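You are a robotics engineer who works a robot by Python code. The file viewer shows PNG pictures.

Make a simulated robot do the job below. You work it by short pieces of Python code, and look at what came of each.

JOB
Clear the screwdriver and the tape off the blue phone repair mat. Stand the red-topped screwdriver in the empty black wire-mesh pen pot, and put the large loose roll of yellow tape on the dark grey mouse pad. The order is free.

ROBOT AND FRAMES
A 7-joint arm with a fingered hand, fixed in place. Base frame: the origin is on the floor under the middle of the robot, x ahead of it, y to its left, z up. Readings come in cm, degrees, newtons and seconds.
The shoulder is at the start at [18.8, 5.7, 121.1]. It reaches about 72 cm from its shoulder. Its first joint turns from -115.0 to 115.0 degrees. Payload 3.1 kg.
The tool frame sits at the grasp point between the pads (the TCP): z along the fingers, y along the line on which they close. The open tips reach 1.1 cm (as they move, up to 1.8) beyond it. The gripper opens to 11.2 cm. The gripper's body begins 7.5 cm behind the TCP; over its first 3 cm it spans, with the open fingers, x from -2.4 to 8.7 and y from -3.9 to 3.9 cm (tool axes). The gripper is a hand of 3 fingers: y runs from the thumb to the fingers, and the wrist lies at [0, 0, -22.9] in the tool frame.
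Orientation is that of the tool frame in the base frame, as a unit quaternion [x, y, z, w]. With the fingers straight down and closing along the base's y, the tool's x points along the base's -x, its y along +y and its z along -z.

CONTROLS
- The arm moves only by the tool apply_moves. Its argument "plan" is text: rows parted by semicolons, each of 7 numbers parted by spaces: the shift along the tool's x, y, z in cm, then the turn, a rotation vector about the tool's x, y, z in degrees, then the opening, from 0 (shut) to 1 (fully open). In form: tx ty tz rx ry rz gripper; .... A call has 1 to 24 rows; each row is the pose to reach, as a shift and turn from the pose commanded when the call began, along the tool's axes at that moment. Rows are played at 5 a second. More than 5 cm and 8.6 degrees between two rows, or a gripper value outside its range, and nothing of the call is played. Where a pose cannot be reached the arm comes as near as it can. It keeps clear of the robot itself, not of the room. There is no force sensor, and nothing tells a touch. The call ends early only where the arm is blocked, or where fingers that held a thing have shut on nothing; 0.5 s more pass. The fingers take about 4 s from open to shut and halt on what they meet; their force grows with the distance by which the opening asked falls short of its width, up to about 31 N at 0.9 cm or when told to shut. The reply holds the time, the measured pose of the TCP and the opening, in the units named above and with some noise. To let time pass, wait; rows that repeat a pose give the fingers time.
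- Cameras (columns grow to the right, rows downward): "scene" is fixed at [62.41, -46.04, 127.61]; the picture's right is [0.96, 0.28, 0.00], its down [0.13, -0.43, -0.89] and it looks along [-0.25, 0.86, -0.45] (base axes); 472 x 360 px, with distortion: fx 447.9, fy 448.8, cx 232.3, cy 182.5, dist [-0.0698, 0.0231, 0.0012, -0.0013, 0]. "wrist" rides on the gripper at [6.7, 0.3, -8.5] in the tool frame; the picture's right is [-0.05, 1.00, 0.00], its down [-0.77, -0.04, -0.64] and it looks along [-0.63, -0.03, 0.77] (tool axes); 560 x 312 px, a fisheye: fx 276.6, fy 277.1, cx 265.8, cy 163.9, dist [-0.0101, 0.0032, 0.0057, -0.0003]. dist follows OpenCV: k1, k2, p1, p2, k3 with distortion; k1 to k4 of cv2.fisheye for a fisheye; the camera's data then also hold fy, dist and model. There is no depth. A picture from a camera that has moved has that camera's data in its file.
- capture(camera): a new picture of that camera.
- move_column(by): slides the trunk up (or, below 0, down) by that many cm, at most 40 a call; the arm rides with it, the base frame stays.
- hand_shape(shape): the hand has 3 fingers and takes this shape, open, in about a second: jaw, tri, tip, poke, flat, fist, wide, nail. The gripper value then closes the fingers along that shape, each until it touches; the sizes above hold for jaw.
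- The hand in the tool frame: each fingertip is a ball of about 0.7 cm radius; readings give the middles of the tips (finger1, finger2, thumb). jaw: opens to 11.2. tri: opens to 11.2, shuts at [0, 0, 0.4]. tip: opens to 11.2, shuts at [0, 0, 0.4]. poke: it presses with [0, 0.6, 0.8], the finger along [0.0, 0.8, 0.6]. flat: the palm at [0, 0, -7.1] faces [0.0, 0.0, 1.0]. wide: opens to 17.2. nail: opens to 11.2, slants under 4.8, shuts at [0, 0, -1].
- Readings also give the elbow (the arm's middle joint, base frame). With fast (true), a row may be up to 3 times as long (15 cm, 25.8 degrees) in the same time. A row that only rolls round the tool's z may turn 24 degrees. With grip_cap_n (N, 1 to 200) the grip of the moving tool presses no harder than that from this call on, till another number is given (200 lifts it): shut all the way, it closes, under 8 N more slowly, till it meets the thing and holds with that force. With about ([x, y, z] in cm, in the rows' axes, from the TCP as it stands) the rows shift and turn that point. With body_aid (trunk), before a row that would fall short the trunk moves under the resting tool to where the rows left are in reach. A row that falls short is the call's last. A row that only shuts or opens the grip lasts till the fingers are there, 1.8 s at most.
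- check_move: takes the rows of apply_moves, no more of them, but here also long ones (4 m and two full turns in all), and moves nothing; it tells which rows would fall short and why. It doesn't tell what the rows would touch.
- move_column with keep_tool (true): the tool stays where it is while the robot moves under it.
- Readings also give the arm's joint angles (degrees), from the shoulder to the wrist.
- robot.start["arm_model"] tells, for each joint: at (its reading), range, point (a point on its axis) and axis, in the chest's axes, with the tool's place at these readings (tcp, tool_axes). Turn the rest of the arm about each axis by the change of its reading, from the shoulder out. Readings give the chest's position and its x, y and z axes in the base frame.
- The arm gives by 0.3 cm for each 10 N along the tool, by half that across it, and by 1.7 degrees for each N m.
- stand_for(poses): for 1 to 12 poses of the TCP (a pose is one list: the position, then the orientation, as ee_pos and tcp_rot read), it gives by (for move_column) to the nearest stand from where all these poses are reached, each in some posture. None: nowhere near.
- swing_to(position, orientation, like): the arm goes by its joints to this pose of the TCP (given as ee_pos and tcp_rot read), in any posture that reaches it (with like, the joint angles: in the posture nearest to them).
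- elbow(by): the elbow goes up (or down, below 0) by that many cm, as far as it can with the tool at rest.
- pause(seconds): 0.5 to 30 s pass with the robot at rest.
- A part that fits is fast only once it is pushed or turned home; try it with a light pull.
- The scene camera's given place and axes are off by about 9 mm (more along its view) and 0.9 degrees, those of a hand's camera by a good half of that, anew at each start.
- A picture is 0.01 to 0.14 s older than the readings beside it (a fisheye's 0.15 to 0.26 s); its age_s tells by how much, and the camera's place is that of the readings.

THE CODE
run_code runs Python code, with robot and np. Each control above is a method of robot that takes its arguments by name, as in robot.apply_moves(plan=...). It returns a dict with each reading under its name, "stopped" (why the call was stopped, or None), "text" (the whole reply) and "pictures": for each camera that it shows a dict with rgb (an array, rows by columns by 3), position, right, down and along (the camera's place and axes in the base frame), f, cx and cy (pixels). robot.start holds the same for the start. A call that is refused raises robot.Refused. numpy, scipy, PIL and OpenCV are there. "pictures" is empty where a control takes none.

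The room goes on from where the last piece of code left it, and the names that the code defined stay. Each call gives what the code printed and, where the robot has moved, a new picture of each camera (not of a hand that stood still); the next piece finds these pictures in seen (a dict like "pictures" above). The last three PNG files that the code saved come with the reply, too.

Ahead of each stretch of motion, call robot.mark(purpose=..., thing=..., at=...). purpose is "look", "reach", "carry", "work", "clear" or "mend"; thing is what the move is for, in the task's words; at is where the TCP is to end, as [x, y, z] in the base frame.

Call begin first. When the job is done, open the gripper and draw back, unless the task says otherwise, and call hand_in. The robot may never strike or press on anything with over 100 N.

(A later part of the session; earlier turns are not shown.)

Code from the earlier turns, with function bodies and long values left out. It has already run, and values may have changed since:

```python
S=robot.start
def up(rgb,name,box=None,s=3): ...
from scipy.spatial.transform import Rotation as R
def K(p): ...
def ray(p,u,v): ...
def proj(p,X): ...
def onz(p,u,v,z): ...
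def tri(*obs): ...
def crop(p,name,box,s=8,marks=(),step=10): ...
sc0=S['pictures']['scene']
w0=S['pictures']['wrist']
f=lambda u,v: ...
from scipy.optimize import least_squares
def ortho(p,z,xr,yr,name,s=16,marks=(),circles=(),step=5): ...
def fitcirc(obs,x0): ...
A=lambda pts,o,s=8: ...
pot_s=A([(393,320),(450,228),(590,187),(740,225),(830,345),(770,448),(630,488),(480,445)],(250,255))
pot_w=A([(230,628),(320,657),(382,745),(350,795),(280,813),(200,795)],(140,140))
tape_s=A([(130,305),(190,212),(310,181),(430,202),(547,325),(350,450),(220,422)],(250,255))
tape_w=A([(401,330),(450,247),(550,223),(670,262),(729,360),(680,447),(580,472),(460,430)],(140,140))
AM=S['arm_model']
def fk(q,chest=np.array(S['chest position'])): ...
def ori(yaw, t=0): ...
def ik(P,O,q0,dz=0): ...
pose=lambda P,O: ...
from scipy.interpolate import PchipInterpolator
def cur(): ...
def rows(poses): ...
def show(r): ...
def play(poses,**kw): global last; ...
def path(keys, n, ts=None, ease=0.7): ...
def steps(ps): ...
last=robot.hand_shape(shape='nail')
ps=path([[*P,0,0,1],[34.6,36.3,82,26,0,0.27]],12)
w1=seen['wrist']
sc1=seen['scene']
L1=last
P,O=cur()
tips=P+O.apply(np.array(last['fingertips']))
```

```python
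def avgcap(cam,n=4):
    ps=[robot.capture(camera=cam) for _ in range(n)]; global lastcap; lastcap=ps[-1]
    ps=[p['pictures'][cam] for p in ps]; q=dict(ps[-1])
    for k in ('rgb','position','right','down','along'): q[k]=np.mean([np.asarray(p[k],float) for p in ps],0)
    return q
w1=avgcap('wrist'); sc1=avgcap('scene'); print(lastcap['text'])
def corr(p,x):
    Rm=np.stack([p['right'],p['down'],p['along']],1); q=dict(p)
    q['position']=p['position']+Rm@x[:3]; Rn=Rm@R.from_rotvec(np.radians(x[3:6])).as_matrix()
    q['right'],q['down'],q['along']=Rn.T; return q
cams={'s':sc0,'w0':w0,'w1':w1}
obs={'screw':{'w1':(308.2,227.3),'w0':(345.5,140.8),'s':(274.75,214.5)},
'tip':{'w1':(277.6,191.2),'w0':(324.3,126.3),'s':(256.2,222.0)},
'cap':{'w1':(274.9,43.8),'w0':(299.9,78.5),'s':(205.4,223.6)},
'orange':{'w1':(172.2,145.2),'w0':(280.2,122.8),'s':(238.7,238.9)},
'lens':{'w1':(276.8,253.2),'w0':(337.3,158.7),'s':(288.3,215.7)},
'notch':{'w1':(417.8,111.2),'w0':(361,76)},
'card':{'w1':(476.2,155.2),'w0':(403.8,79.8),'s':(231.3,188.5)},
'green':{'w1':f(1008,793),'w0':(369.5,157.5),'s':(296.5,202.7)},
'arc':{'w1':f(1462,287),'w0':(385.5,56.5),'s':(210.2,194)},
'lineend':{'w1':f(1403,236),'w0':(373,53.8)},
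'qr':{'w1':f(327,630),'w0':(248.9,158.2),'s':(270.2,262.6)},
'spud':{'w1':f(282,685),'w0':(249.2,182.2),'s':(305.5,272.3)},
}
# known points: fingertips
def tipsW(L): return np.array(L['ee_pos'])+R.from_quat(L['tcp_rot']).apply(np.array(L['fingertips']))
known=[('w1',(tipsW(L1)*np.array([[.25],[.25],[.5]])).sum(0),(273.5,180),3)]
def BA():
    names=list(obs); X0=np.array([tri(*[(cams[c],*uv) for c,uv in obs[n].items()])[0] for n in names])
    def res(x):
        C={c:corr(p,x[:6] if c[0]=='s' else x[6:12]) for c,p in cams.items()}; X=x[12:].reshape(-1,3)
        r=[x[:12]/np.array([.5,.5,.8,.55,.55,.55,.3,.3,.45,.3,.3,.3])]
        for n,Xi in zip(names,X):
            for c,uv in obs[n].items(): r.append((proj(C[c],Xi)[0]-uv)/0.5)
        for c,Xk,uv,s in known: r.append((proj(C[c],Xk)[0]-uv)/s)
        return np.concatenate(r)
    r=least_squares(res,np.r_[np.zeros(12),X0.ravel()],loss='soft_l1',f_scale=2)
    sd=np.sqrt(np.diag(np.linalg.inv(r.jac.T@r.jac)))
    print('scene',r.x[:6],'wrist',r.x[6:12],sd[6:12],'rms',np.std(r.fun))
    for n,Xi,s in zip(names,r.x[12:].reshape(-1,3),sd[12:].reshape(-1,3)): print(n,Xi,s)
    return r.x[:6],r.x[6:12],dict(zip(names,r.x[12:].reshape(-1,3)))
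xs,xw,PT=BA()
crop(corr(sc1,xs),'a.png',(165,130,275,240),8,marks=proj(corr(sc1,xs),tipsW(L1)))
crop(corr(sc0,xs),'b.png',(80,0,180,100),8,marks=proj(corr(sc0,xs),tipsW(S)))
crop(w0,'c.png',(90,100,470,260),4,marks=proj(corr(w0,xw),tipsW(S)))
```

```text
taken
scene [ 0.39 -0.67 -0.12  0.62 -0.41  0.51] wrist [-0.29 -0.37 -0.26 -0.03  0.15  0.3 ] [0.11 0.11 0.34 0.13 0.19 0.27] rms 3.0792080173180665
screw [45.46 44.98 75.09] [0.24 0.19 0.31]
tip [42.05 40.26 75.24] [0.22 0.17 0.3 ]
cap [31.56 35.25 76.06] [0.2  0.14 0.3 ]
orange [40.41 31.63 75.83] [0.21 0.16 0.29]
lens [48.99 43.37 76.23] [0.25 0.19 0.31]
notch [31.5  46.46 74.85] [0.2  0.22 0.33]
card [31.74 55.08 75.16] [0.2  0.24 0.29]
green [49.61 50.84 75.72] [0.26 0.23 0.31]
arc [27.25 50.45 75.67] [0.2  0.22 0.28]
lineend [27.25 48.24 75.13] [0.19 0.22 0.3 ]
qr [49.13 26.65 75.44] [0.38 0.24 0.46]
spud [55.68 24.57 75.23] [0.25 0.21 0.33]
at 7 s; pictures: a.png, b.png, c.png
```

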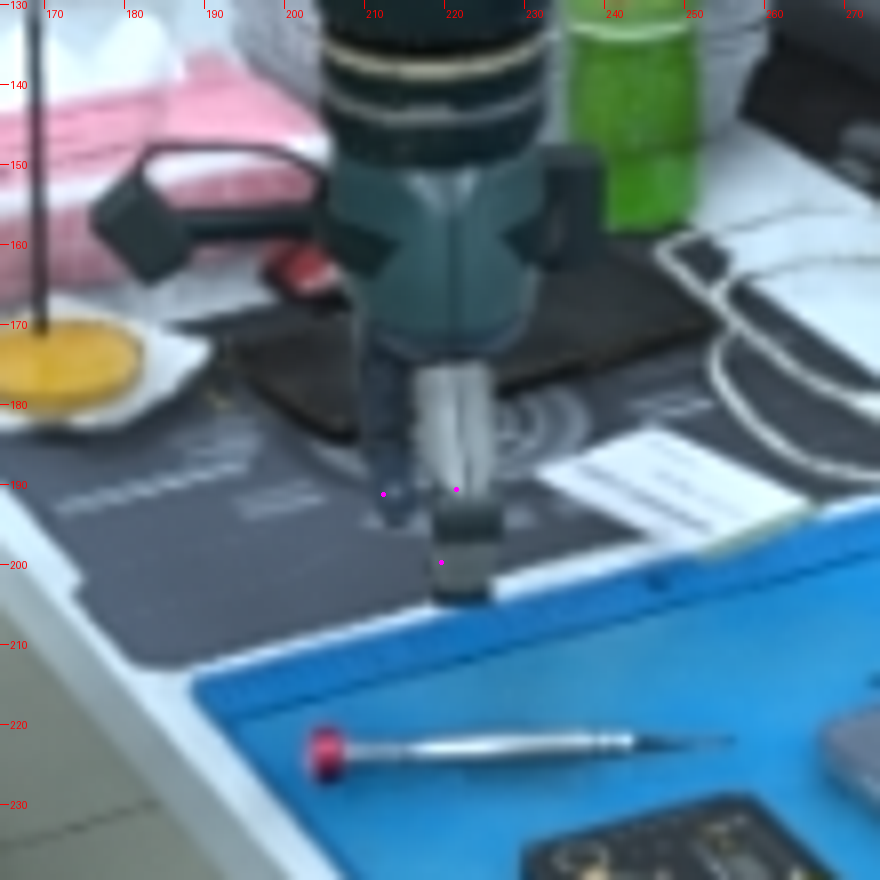

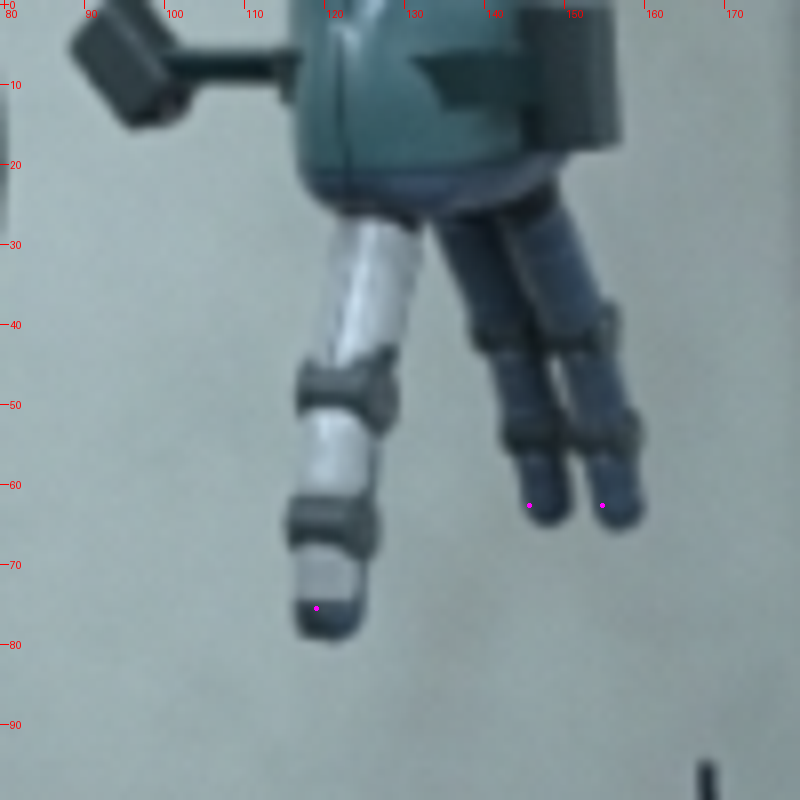

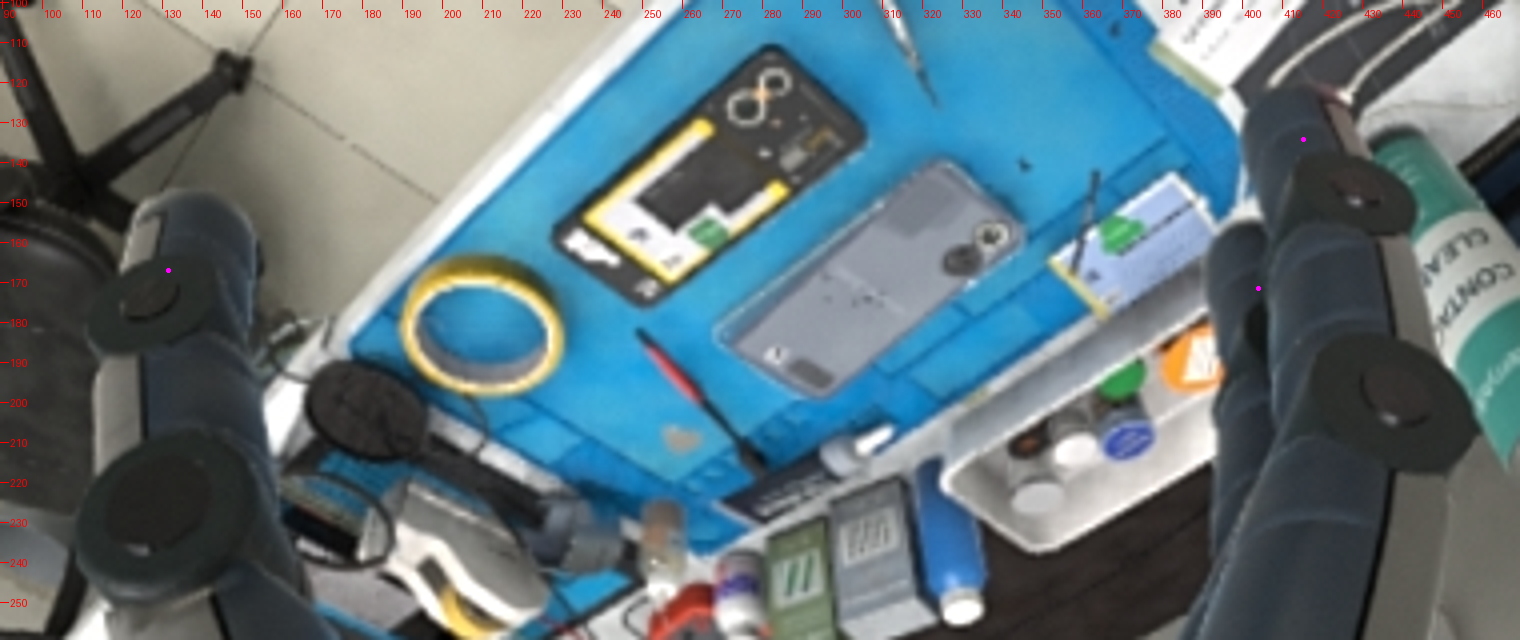

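```python
for n in obs: print(n,{c:(proj(corr(cams[c],xs if c[0]=='s' else xw),PT[n])[0]-uv).round(1) for c,uv in obs[n].items()})
T0=tipsW(S);T1=tipsW(L1)
known=[known[0],('s',T0[0],(147.8,62.2),.7),('s',T0[1],(156.8,62.7),.7),('s',T0[2],(120.5,75.8),.7),('s',T1[0],(214,191.8),1),('s',T1[2],(221.5,200.3),1.5),
 ('w0',T0[0],(414,134),2.5),('w0',T0[2],(136,162),3),('w0',T0[1],(403.5,167),3)]
obs.pop('arc')
xs,xw,PT=BA()
for n in obs: print(n,{c:(proj(corr(cams[c],xs if c[0]=='s' else xw),PT[n])[0]-uv).round(1) for c,uv in obs[n].items()})
for c,Xk,uv,s in known: print(c,proj(corr(cams[c],xs if c[0]=='s' else xw),Xk)[0]-uv)
ortho(corr(w1,xw),75,(14,64),(18,64),'a.png',s=20)
ortho(corr(w0,xw),75,(14,64),(18,64),'b.png',s=20)
ortho(corr(sc0,xs),75,(14,64),(18,64),'c.png',s=20)
```

```text
screw {'w1': array([0. , 0.2]), 'w0': array([-0.1, -0.3]), 's': array([-0. ,  0.2])}
tip {'w1': array([ 0.1, -0.1]), 'w0': array([-0. ,  0.8]), 's': array([-0.3,  0.1])}
cap {'w1': array([-0.1,  0.1]), 'w0': array([ 0.1, -0.2]), 's': array([-0.1, -0. ])}
orange {'w1': array([0.1, 0.1]), 'w0': array([-0.5, -0.2]), 's': array([ 0., -0.])}
lens {'w1': array([0. , 0.3]), 'w0': array([-0.2, -0.7]), 's': array([0.2, 0.1])}
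notch {'w1': array([-0. ,  0.1]), 'w0': array([-0.1, -0.2])}
card {'w1': array([0.2, 0.1]), 'w0': array([-0.3, -0.1]), 's': array([0.2, 0.4])}
green {'w1': array([0.1, 0.2]), 'w0': array([-0.1,  0.1]), 's': array([-0.1,  0.5])}
arc {'w1': array([-0.5,  0.1]), 'w0': array([ 0.4, -0.3]), 's': array([-0.7, -1.1])}
lineend {'w1': array([-0. , -0.3]), 'w0': array([0.3, 0.7])}
qr {'w1': array([ -0.6, -10.6]), 'w0': array([7.2, 0.9]), 's': array([ 3.8, -2.4])}
spud {'w1': array([0.2, 0.5]), 'w0': array([-0.4, -0.3]), 's': array([-0.3,  0.4])}
scene [ 0.09 -1.02 -0.15  0.49 -0.31  0.01] wrist [-0.34 -0.31 -0.58 -0.14  0.1   0.17] [0.07 0.07 0.13 0.1  0.12 0.22] rms 2.9090041607702397
screw [45.41 44.9  75.36] [0.14 0.14 0.16]
tip [42.02 40.18 75.48] [0.13 0.11 0.17]
cap [31.52 35.16 76.18] [0.09 0.09 0.18]
orange [40.4  31.51 76.06] [0.12 0.09 0.16]
lens [48.94 43.29 76.53] [0.16 0.13 0.16]
notch [31.4  46.34 75.13] [0.1  0.19 0.24]
card [31.65 55.02 75.37] [0.1  0.2  0.17]
green [49.53 50.76 76.02] [0.16 0.17 0.17]
lineend [27.15 48.12 75.4 ] [0.09 0.18 0.21]
qr [49.12 26.52 75.72] [0.32 0.18 0.34]
spud [55.65 24.47 75.58] [0.18 0.14 0.18]
screw {'w1': array([0. , 0.1]), 'w0': array([-0. , -0.2]), 's': array([0. , 0.1])}
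tip {'w1': array([ 0.1, -0.2]), 'w0': array([0. , 0.8]), 's': array([-0.2,  0. ])}
cap {'w1': array([-0.1,  0.1]), 'w0': array([ 0.1, -0.4]), 's': array([-0.2, -0. ])}
orange {'w1': array([0.2, 0.1]), 'w0': array([-0.6, -0.2]), 's': array([ 0. , -0.1])}
lens {'w1': array([0. , 0.2]), 'w0': array([-0.2, -0.7]), 's': array([0.2, 0.1])}
notch {'w1': array([-0. ,  0.1]), 'w0': array([-0.1, -0.2])}
card {'w1': array([0.1, 0.1]), 'w0': array([-0.1, -0.2]), 's': array([0.2, 0. ])}
green {'w1': array([0.1, 0.1]), 'w0': array([-0. ,  0.1]), 's': array([-0.2,  0.4])}
lineend {'w1': array([-0. , -0.3]), 'w0': array([0.3, 0.7])}
qr {'w1': array([ -0.6, -10.8]), 'w0': array([7.1, 0.9]), 's': array([ 3.7, -2.2])}
spud {'w1': array([0.3, 0.6]), 'w0': array([-0.4, -0.2]), 's': array([-0.5,  0.5])}
w1 [ 0.82 -2.35]
s [-0.39  0.3 ]
s [-0.21 -0.09]
s [ 0.4  -0.35]
s [-0.99 -0.13]
s [-1.26 -0.04]
w0 [-1.17 -0.61]
w0 [-0.21  2.96]
w0 [-1.47  3.  ]
at 7 s; pictures: a.png, b.png, c.png
```

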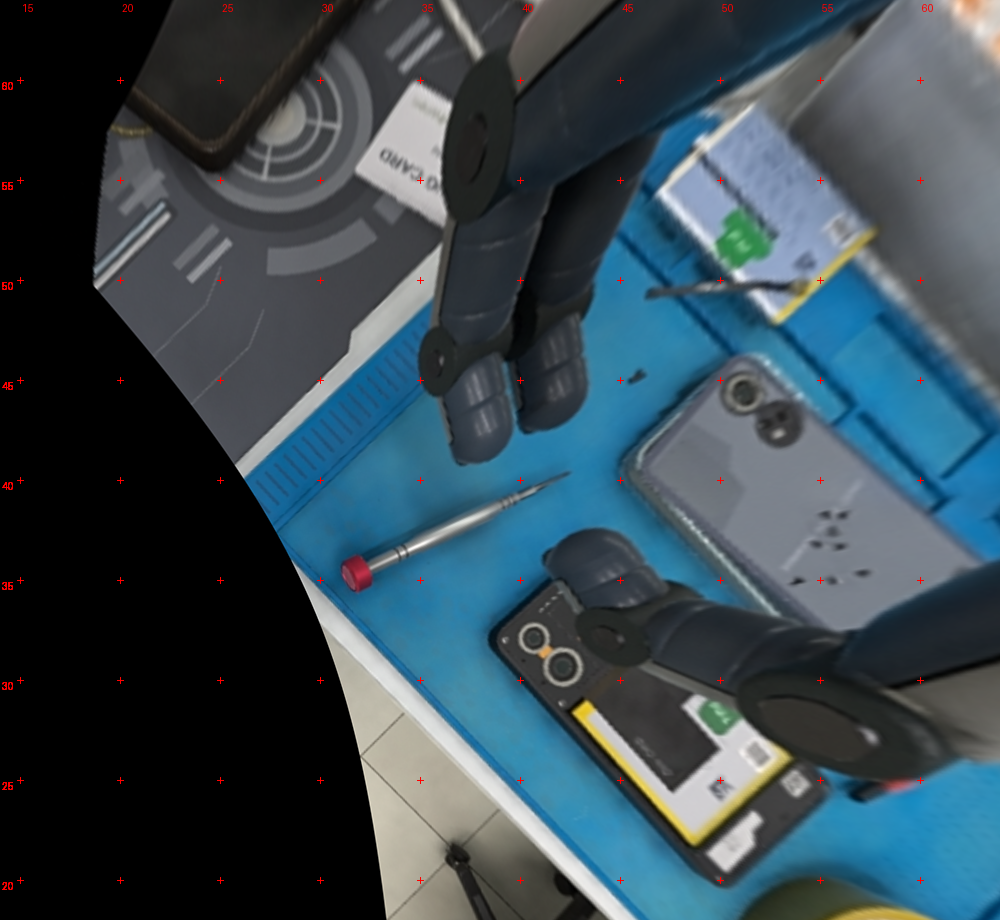

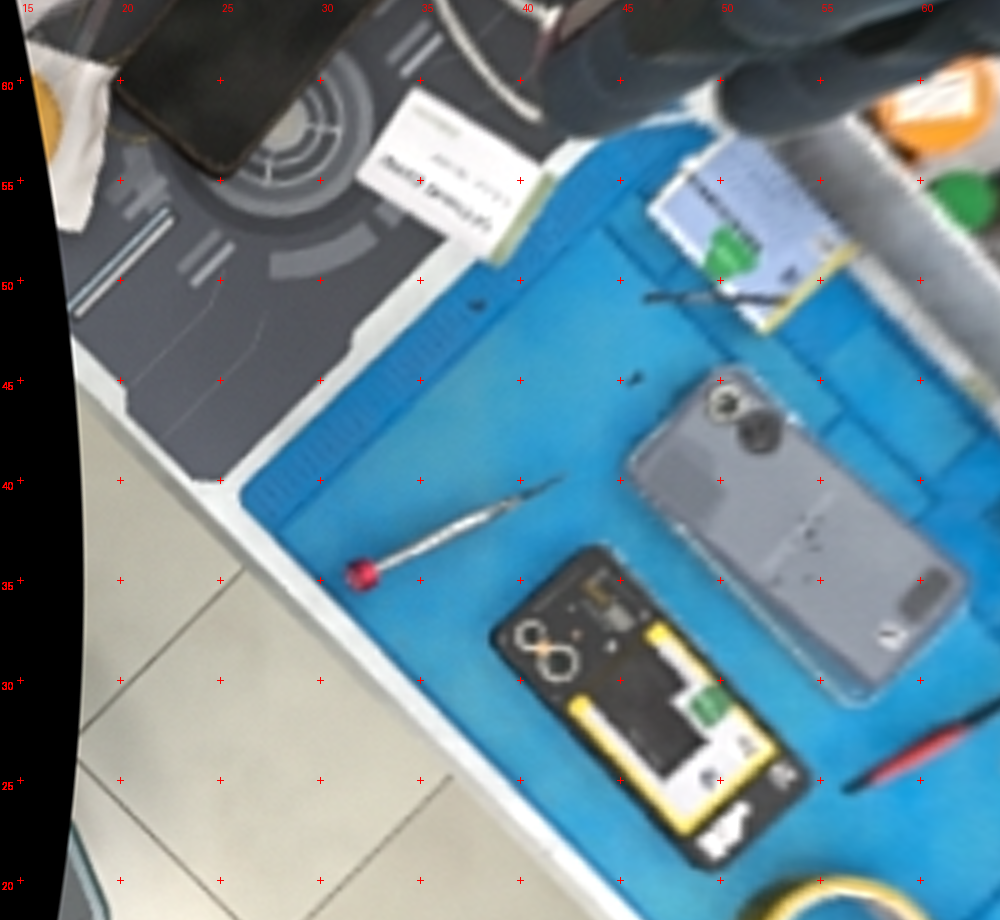

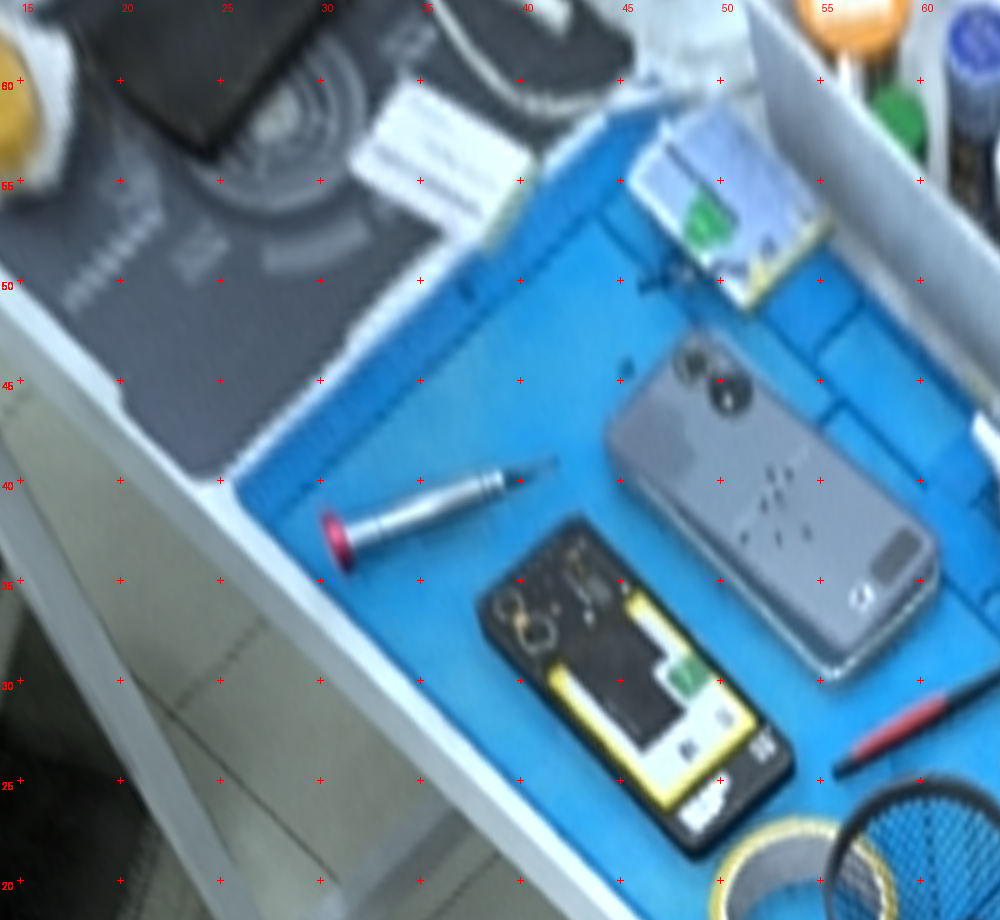

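```python
obs['qr']['w1']=f(283,578)
xs,xw,PT=BA()
d=PT['tip']-PT['cap']; d/=np.linalg.norm(d); yaw=np.degrees(np.arctan2(d[1],d[0]))
G=PT['cap']+d*2.6; print(G,yaw)
zmat=PT['cap'][2]-0.83; print(zmat)
P,O=cur()
robot.mark(purpose='reach',thing='red-topped screwdriver',at=[G[0],G[1],75.1])
ps=path([[*P,26,0,.27],[G[0],G[1],77.5,yaw,0,.18],[G[0],G[1],75.1,yaw,0,.18]],9,ease=.6); print(steps(ps))
r=play(ps)
```

```text
scene [-0.   -0.8  -0.14  0.61 -0.27  0.12] wrist [-0.32 -0.29 -0.57 -0.12  0.09  0.07] [0.07 0.07 0.13 0.1  0.12 0.21] rms 0.5564766251308694
screw [45.38 44.9  75.37] [0.14 0.13 0.16]
tip [42.   40.17 75.5 ] [0.13 0.11 0.16]
cap [31.52 35.15 76.2 ] [0.09 0.09 0.18]
orange [40.4  31.52 76.07] [0.12 0.09 0.16]
lens [48.91 43.3  76.53] [0.15 0.13 0.16]
notch [31.39 46.31 75.14] [0.1  0.19 0.24]
card [31.63 54.98 75.37] [0.1  0.19 0.17]
green [49.5  50.76 76.01] [0.16 0.17 0.16]
lineend [27.15 48.09 75.41] [0.09 0.19 0.21]
qr [48.61 25.17 75.98] [0.15 0.12 0.16]
spud [55.64 24.49 75.58] [0.17 0.14 0.17]
[33.86 36.27 76.04] 25.614309180580324
75.36946981343817
(np.float64(1.21), np.float64(0.32))
stopped None
clock 8.9
ee_pos [33.87, 36.16, 75.02]
tcp_rot [-0.22, 0.975, -0.001, -0.004]
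gripper_width 1.98
shape nail
fingertips [[0.99, 1.69, -0.94], [-1.0, 1.68, -1.03], [0.05, -1.82, -1.09]]
joint angles [-20.6, -43.9, 59.1, 96.4, 0.6, 24.6, -51.6]
chest position [0.26, 0.35, 108.07]
at 9 s; pictures: scene, wrist
```

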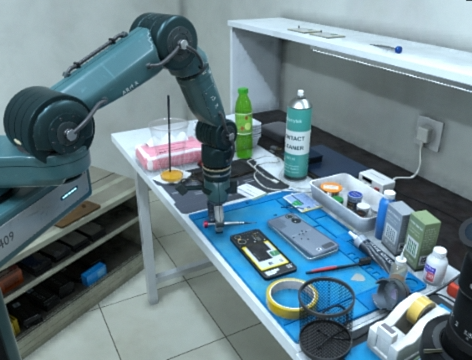

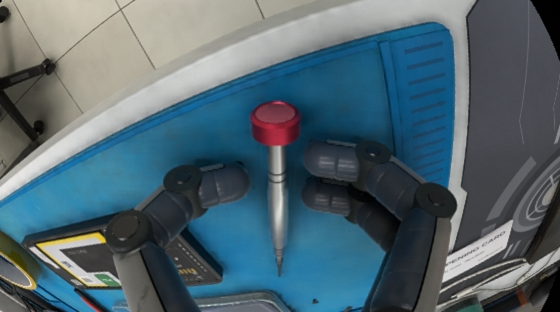

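```python
L2=last; w2=avgcap('wrist'); sc2=avgcap('scene')
W=corr(w2,xw)
crop(w2,'a.png',(170,90,390,312),5,marks=list(proj(W,tipsW(L2)))+list(proj(W,[PT['cap'],PT['tip'],PT['screw']])))
crop(sc2,'b.png',(190,190,265,245),12,marks=proj(corr(sc2,xs),tipsW(L2)))
print(w2['position'],{k:v for k,v in lastcap.items() if k!='pictures'})
```

```text
[27.83 33.54 83.54] {'stopped': None, 'text': 'taken', 'taken': ''}
at 9 s; pictures: a.png, b.png
```

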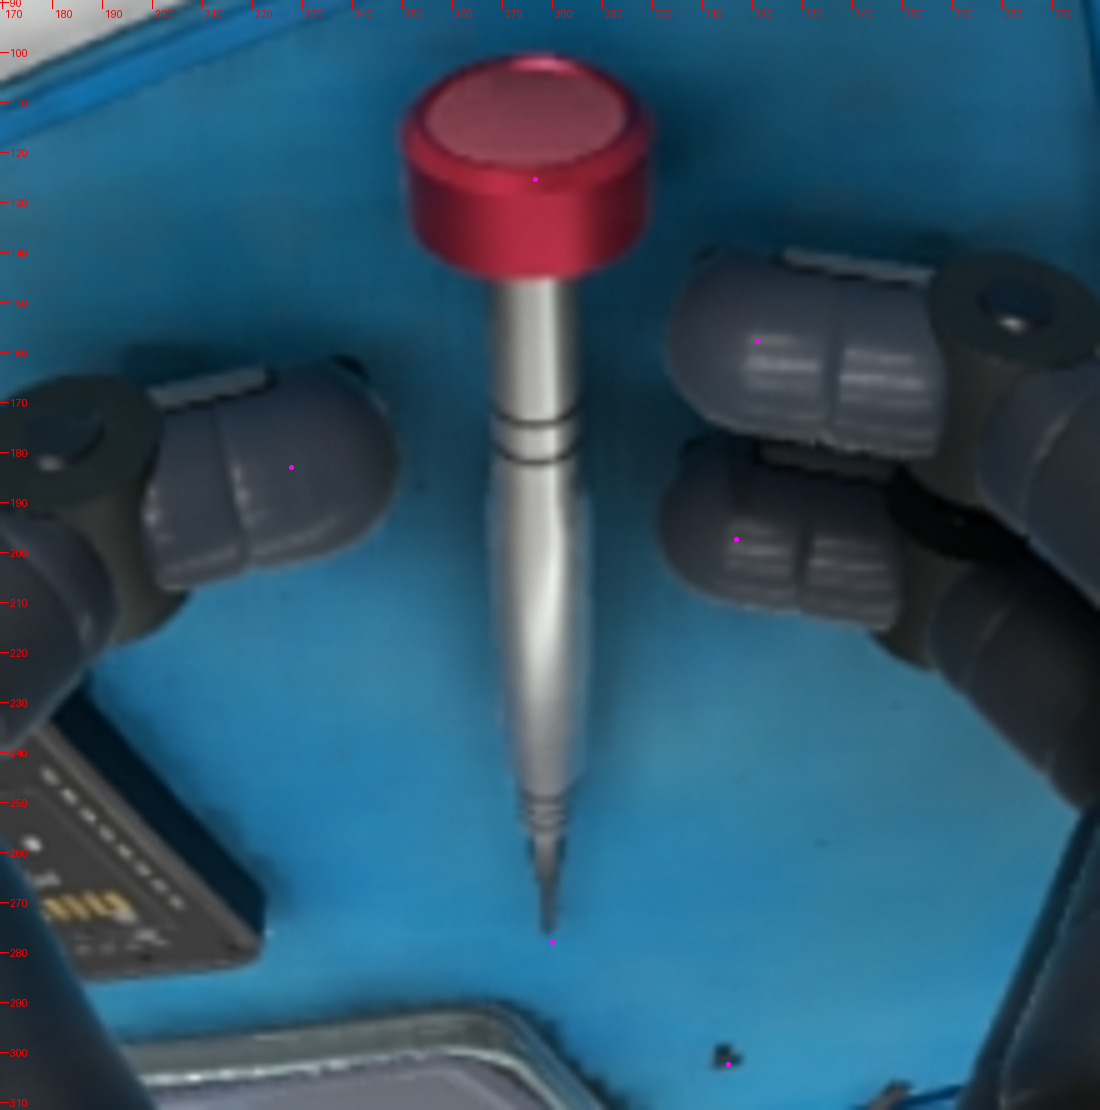

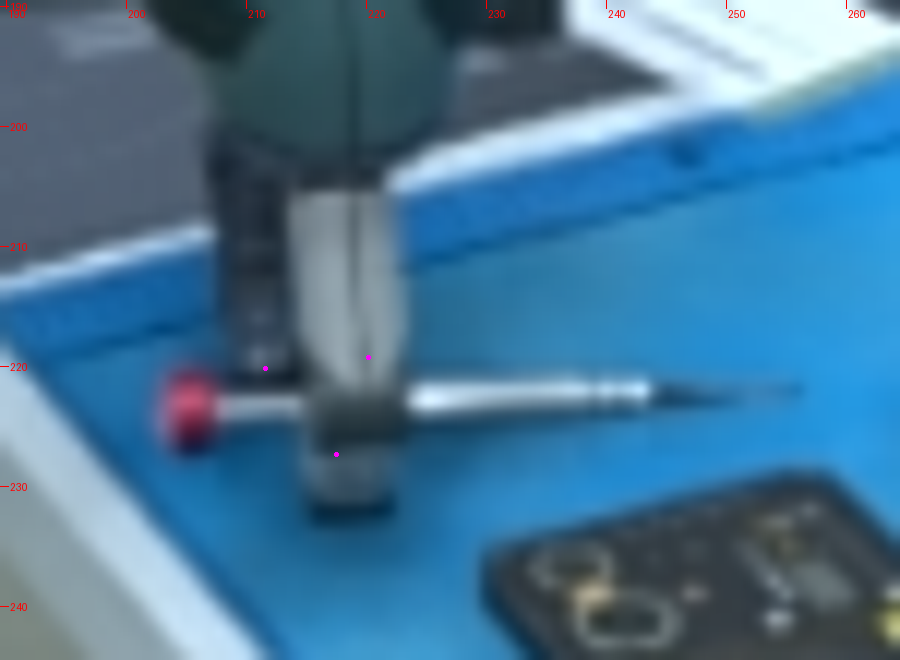

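```python
cams['w2']=w2
obs['cap']['w2']=(275.2,123.5); obs['tip']['w2']=(279.2,276.4); obs['screw']['w2']=(314.7,301)
T2=tipsW(L2); known+= [('w2',T2[0],(321,158),2),('w2',T2[1],(316.5,194.5),2),('w2',T2[2],(229,182.5),2)]
xs,xw,PT=BA()
zmat=PT['cap'][2]-0.83
P,O=cur()
zt=float(np.clip(zmat-0.3-0.15,74.7,P[2])); print(zmat,zt)
Pg=np.array([P[0],P[1],zt])
ps=[(Pg,O,.18),(Pg,O,0)]
r=play(ps,grip_cap_n=5)
if r['gripper_width']>0.25:
    robot.mark(purpose='carry',thing='red-topped screwdriver',at=[60.8,6,87.5])
    P,O=cur()
    r=play([(P+[0,0,.8*i],O,0) for i in range(1,6)])
```

```text
scene [ 0.12 -0.77 -0.31  0.61 -0.32  0.03] wrist [-0.33 -0.28 -0.67 -0.17  0.07 -0.02] [0.04 0.04 0.12 0.08 0.11 0.19] rms 0.6001888333219405
screw [45.48 44.95 75.3 ] [0.12 0.11 0.12]
tip [42.1  40.19 75.42] [0.11 0.08 0.12]
cap [31.54 35.11 76.09] [0.08 0.06 0.12]
orange [40.47 31.48 76.06] [0.11 0.07 0.14]
lens [48.97 43.32 76.56] [0.14 0.11 0.14]
notch [31.35 46.25 75.24] [0.09 0.18 0.23]
card [31.6  54.99 75.4 ] [0.09 0.18 0.16]
green [49.54 50.79 76.04] [0.15 0.15 0.15]
lineend [27.11 48.03 75.5 ] [0.08 0.17 0.2 ]
qr [48.71 25.11 76.01] [0.14 0.1  0.14]
spud [55.75 24.42 75.62] [0.16 0.12 0.14]
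75.2569944499594 74.80699444995939
stopped None
clock 10.5
ee_pos [33.84, 36.18, 74.92]
tcp_rot [-0.221, 0.975, 0.0, -0.003]
gripper_width 0.52
shape nail
fingertips [[0.97, 0.67, -1.01], [-1.0, 0.72, -1.12], [0.02, -1.02, -1.14]]
joint angles [-20.7, -43.8, 59.4, 96.1, 0.7, 24.5, -51.7]
chest position [0.24, 0.32, 108.07]
stopped None
clock 12.0
ee_pos [33.84, 36.21, 78.79]
tcp_rot [-0.221, 0.975, -0.001, -0.003]
gripper_width 0.42
shape nail
fingertips [[0.97, 0.67, -1.01], [-0.99, 0.87, -1.03], [0.02, -1.02, -1.14]]
joint angles [-20.0, -44.6, 51.8, 99.3, 0.5, 29.0, -51.4]
chest position [0.25, 0.34, 108.07]
at 12 s; pictures: scene, wrist
```

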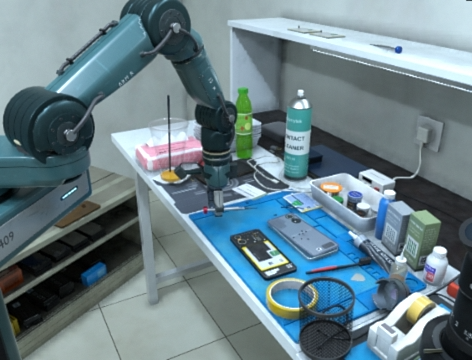

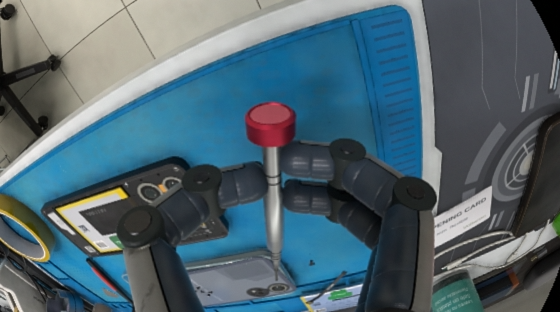

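```python
L3=last; w3=avgcap('wrist'); sc3=avgcap('scene')
SC=corr(sc0,xs); W0=corr(w0,xw)
print('pot rim',fitcirc([(SC,pot_s),(W0,pot_w)],[62,7,84,4]))
print('tape',fitcirc([(SC,tape_s),(W0,tape_w)],[55,16,75,4]))
potb_s=A([(398,670),(450,565),(590,520),(730,560),(815,690),(770,790),(480,805)],(250,255))
potb_w=A([(210,480),(240,415),(300,401),(400,435),(457,520),(430,585),(350,603),(255,565)],(140,140))
print('pot base',fitcirc([(SC,potb_s),(W0,potb_w)],[62,7,75,4]))
crop(w3,'a.png',(170,90,390,312),5)
crop(sc3,'b.png',(190,180,265,235),12)
crop(sc3,'c.png',(250,200,472,360),6)
```

```text
pot rim (array([60.68,  6.74, 85.39,  4.13]), np.float64(0.19))
tape (array([54.59, 15.97, 77.03,  4.6 ]), np.float64(0.1))
pot base (array([61.34,  7.29, 76.57,  4.22]), np.float64(0.23))
at 12 s; pictures: a.png, b.png, c.png
```

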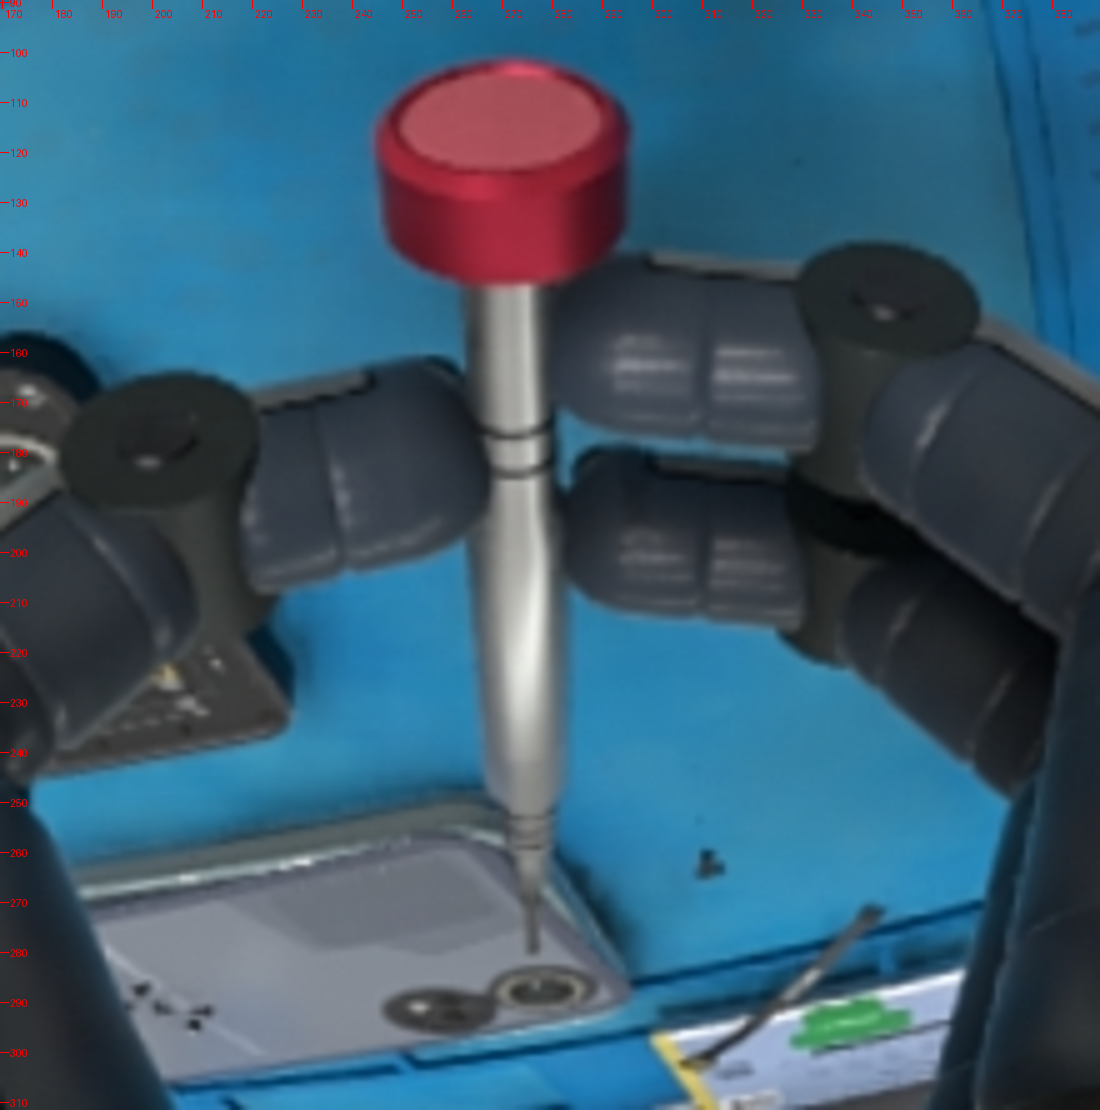

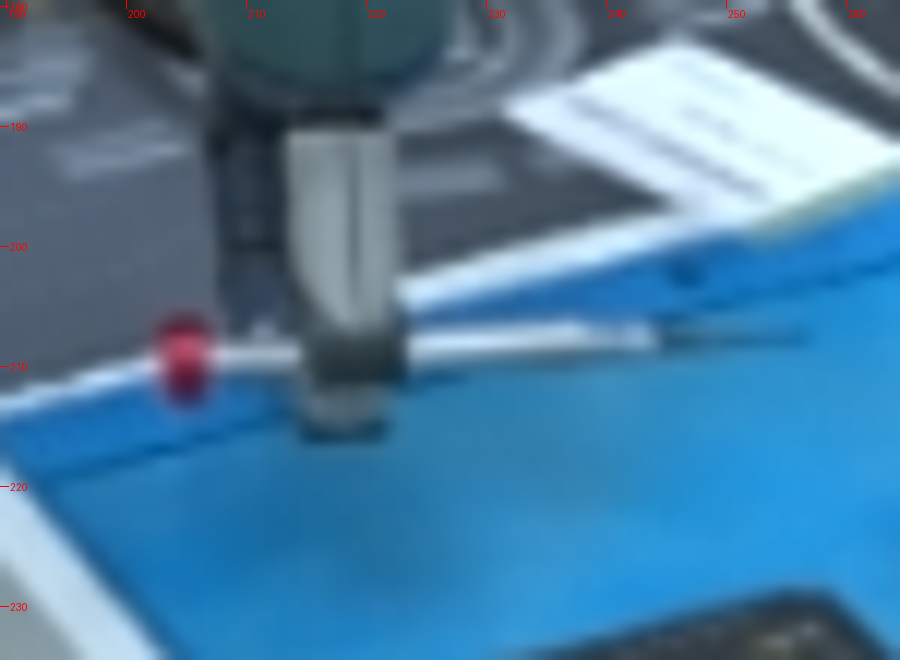

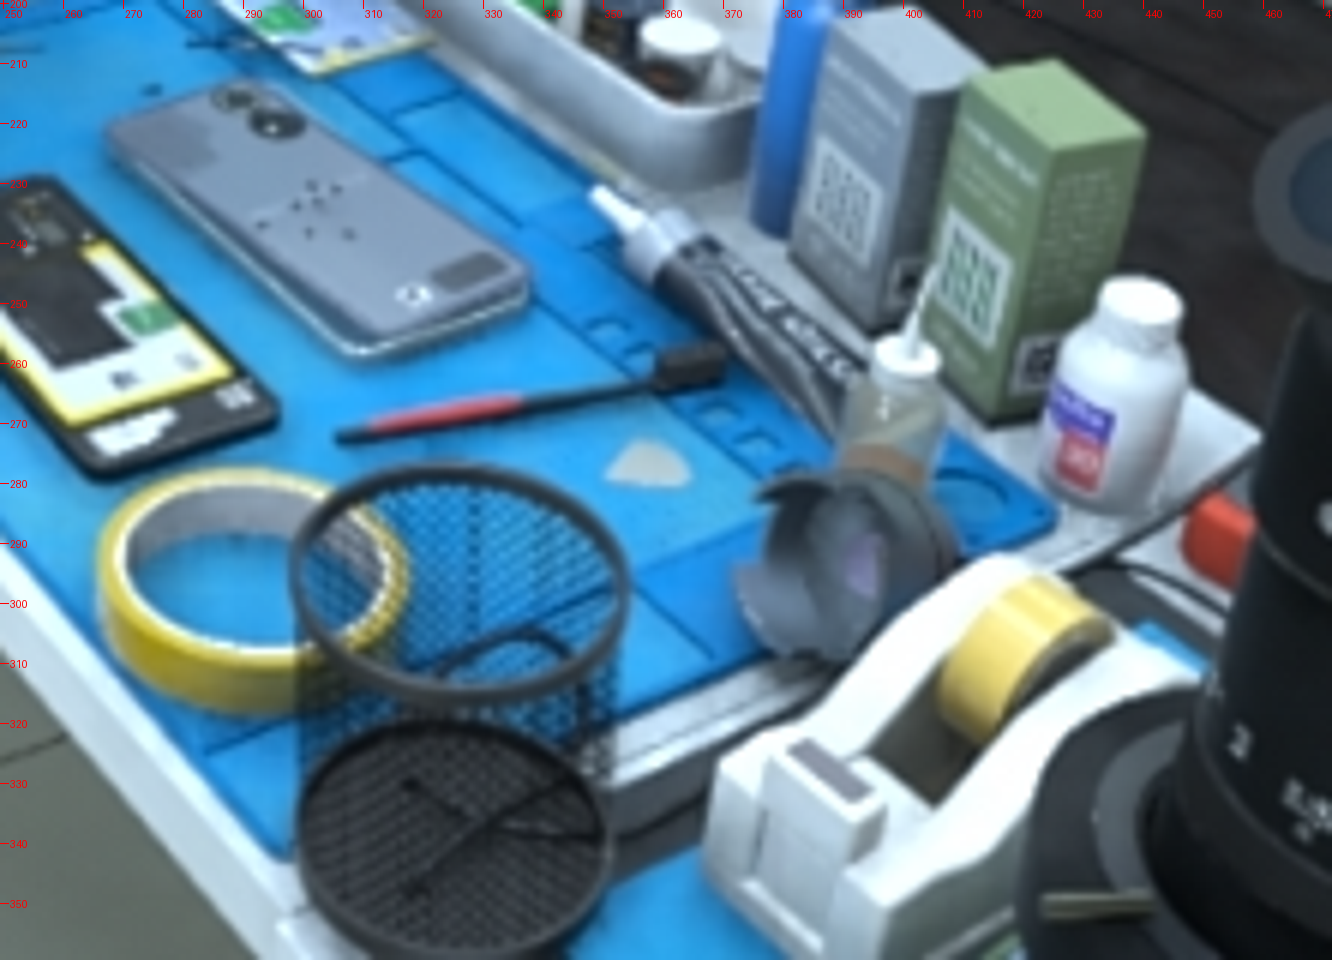

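```python
def totool(L,X): return R.from_quat(L['tcp_rot']).inv().apply(np.array(X)-L['ee_pos'])
def onx(p,L,u,v,x):
    o,d=ray(corr(p,xw),u,v); o=totool(L,o); d=R.from_quat(L['tcp_rot']).inv().apply(d); return o+d*(x-o[0])/d[0]
for p,L,a in ((w3,L3,[(345,150),(414,189),(201,177.5),(138,222)]),(w1,L1,[(378,153),(441,201),(174,178),(123,231)])):
    print([onx(p,L,*uv,x) for uv,x in zip(a,(1.9,1.9,1,1))])
capT=totool(L3,tri((corr(w3,xw),270.3,124.5),(corr(sc3,xs),204.5,208.9))[0]); tipT=totool(L3,tri((corr(w3,xw),276,280.3),(corr(sc3,xs),256.6,207.2))[0])
print(capT,tipT)
```

```text
[array([ 1.9 ,  2.29, -1.86]), array([ 1.9,  4. , -3.8]), array([ 1.  , -2.55, -1.93]), array([ 1.  , -4.31, -3.94])]
[array([ 1.9 ,  3.27, -2.19]), array([ 1.9 ,  4.56, -4.43]), array([ 1.  , -3.55, -2.04]), array([ 1. , -4.7, -4.4])]
[ 2.58 -0.1  -1.2 ] [-9.15 -0.16 -0.72]
at 12 s; pictures: none, as the robot has not moved
```

```python
from scipy.optimize import minimize
def chain(pts,rs,n=6):
    pts=np.array(pts,float);o=[]
    for i in range(len(pts)-1):
        for s in np.linspace(0,1,n): o.append([*(pts[i]*(1-s)+pts[i+1]*s),rs[i]*(1-s)+rs[i+1]*s])
    return o
HB=np.array(chain([(-1,1.7,-1),(-1,2.95,-2.05),(-1,4.4,-4.2),(-1,2.3,-8)],[.75,1.05,1.15,1.15])+chain([(0,-1.8,-1.1),(0,-3.2,-2),(0,-4.6,-4.25),(0,-2.3,-8)],[.85,1.15,1.25,1.25])
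 +chain([(-1,.8,-1),(-1,2.3,-1.9),(-1,4.0,-3.8)],[.75,1.05,1.15])+chain([(0,-1,-1.1),(0,-2.55,-1.9),(0,-4.3,-3.9)],[.85,1.15,1.25]))
def clear(P,O,pot):
    X=P+O.apply(HB[:,:3]); return np.hypot(np.linalg.norm(X[:,:2]-pot[:2],axis=1)-pot[3],np.maximum(X[:,2]-pot[2],0))-HB[:,3]-0.25
pot=np.array([60.7,6.75,85.4,4.1])
for t in (55,65,75,85):
  for roll in (-10,0,10):
    O=ori(125,t)*R.from_rotvec([0,0,np.radians(roll)])
    cons=[{'type':'ineq','fun':lambda P:clear(P,O,pot)-0.45},{'type':'ineq','fun':lambda P:2.5-np.linalg.norm((P+O.apply(tipT))[:2]-pot[:2])},{'type':'ineq','fun':lambda P:4.5-np.linalg.norm((P+O.apply(capT))[:2]-pot[:2])}]
    r=minimize(lambda P:P[2],[61,6,90],constraints=cons)
    print(t,roll,r.success,r.x,'tip',r.x+O.apply(tipT)-[*pot[:2],0],'cap',r.x+O.apply(capT)-[*pot[:2],0])
```

```text
55 -10 True [63.41  4.61 86.56] tip [-1.77  1.76 79.57] cap [ 3.43 -2.21 89.31]
55 0 True [63.04  4.22 86.15] tip [-0.88  2.34 79.08] cap [ 2.71 -2.88 88.95]
55 10 True [63.04  3.5  86.85] tip [ 0.48  2.45 79.91] cap [ 2.34 -3.84 89.63]
65 -10 True [63.79  4.28 86.85] tip [-0.65  0.37 78.97] cap [ 3.53 -2.14 89.64]
65 0 True [63.01  4.92 86.41] tip [-0.16  1.96 78.43] cap [ 2.39 -1.77 89.26]
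65 10 True [63.74  3.71 86.93] tip [ 1.92  1.6  79.1 ] cap [ 2.76 -3.23 89.76]
75 -10 True [61.12  4.91 87.07] tip [-2.49 -0.18 78.53] cap [ 0.58 -1.11 89.81]
75 0 False [     337.38      196.53 -1223673.42] tip [     275.05      192.38 -1223682.06] cap [     276.49      190.25 -1223670.62]
75 10 True [61.09  5.77 87.98] tip [ 0.09  2.5  79.49] cap [-0.18 -0.77 90.76]
85 -10 True [60.25  6.58 87.65] tip [-2.49  0.25 78.72] cap [-0.56  0.95 90.27]
85 0 True [61.09  7.37 87.93] tip [-0.35  1.95 78.88] cap [-0.08  1.47 90.6 ]
85 10 True [60.75  6.94 88.49] tip [ 0.62  2.42 79.61] cap [-0.79  0.79 91.14]
at 12 s; pictures: none, as the robot has not moved
```

```python
P,O=cur()
Of=ori(125,78); tgt=np.array([60.9,6.9,0])-Of.apply(tipT*.7+capT*.3)*[1,1,0]+[0,0,97]
print(tgt)
keys=[[*P,25.6,0,0],[38.5,31,89,52,19,0],[51,18,96,92,52,0],[*tgt,125,78,0]]
ps=path(keys,24,ts=[0,.3,.66,1]); print(steps(ps))
print(np.array([p+o.apply(tipT) for p,o,g in ps])[::2])
c=robot.check_move(plan=rows(ps)); print(c['text'])
```

```text
[61.94  5.17 97.  ]
(np.float64(3.44), np.float64(8.82))
[[42.2  40.05 80.01]
 [42.39 40.05 81.51]
 [42.83 39.76 83.45]
 [43.5  38.95 85.46]
 [44.35 37.38 87.08]
 [46.07 34.07 88.38]
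 [48.56 29.07 89.21]
 [51.2  23.66 89.19]
 [53.77 18.61 88.84]
 [56.3  14.13 88.59]
 [58.47 10.58 88.39]
 [60.06  8.16 88.25]]
every row is in reach
fingertips at the last pose, as now bent (base frame): [[60.9, 5.3, 98.2], [60.6, 5.5, 96.3], [62.1, 6.5, 97.3]]
at 12 s; pictures: scene, wrist
```

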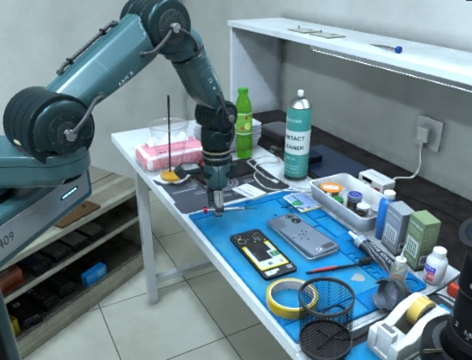

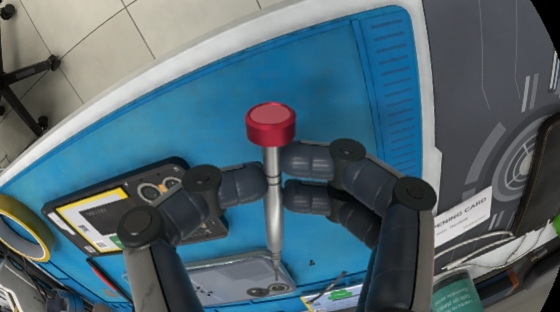

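```python
keys[-1][2]=97.5
ps=path(keys,24,ts=[0,.29,.66,1],ease=.55); print(steps(ps))
robot.mark(purpose='carry',thing='red-topped screwdriver',at=[61.9,5.2,87.6])
r=play(ps)
```

```text
(np.float64(3.11), np.float64(7.99))
stopped None
clock 17.2
ee_pos [61.97, 4.86, 97.41]
tcp_rot [0.688, -0.36, 0.559, 0.291]
gripper_width 0.4
shape nail
fingertips [[0.97, 0.67, -1.01], [-0.99, 0.87, -1.03], [0.02, -1.02, -1.14]]
joint angles [-1.8, -36.3, 54.3, 91.2, -80.8, 81.9, -124.5]
chest position [0.31, 0.18, 108.13]
at 17 s; pictures: scene, wrist
```

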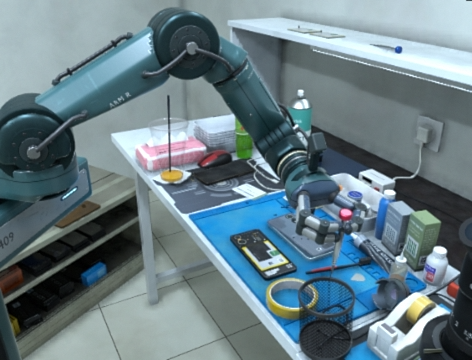

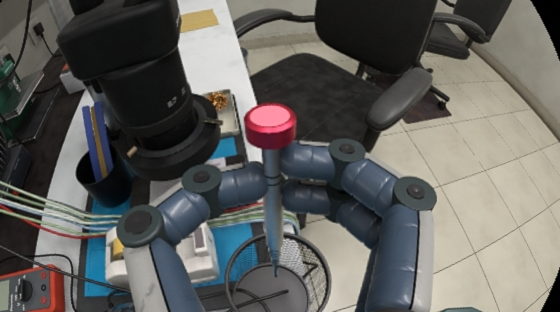

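```python
L4=last; w4=avgcap('wrist'); sc4=avgcap('scene'); P,O=cur()
ring=lambda c,n=24:np.array([[c[0]+c[3]*np.cos(a),c[1]+c[3]*np.sin(a),c[2]] for a in np.linspace(0,2*np.pi,n,endpoint=False)])
M=np.r_[ring(pot),[P+O.apply(tipT),P+O.apply(capT)]]
crop(w4,'a.png',(210,212,350,312),8,marks=proj(corr(w4,xw),M))
crop(sc4,'b.png',(270,195,390,360),7,marks=proj(corr(sc4,xs),M))
up(w4['rgb'],'c.png',s=3)
```

```text
at 17 s; pictures: a.png, b.png, c.png
```

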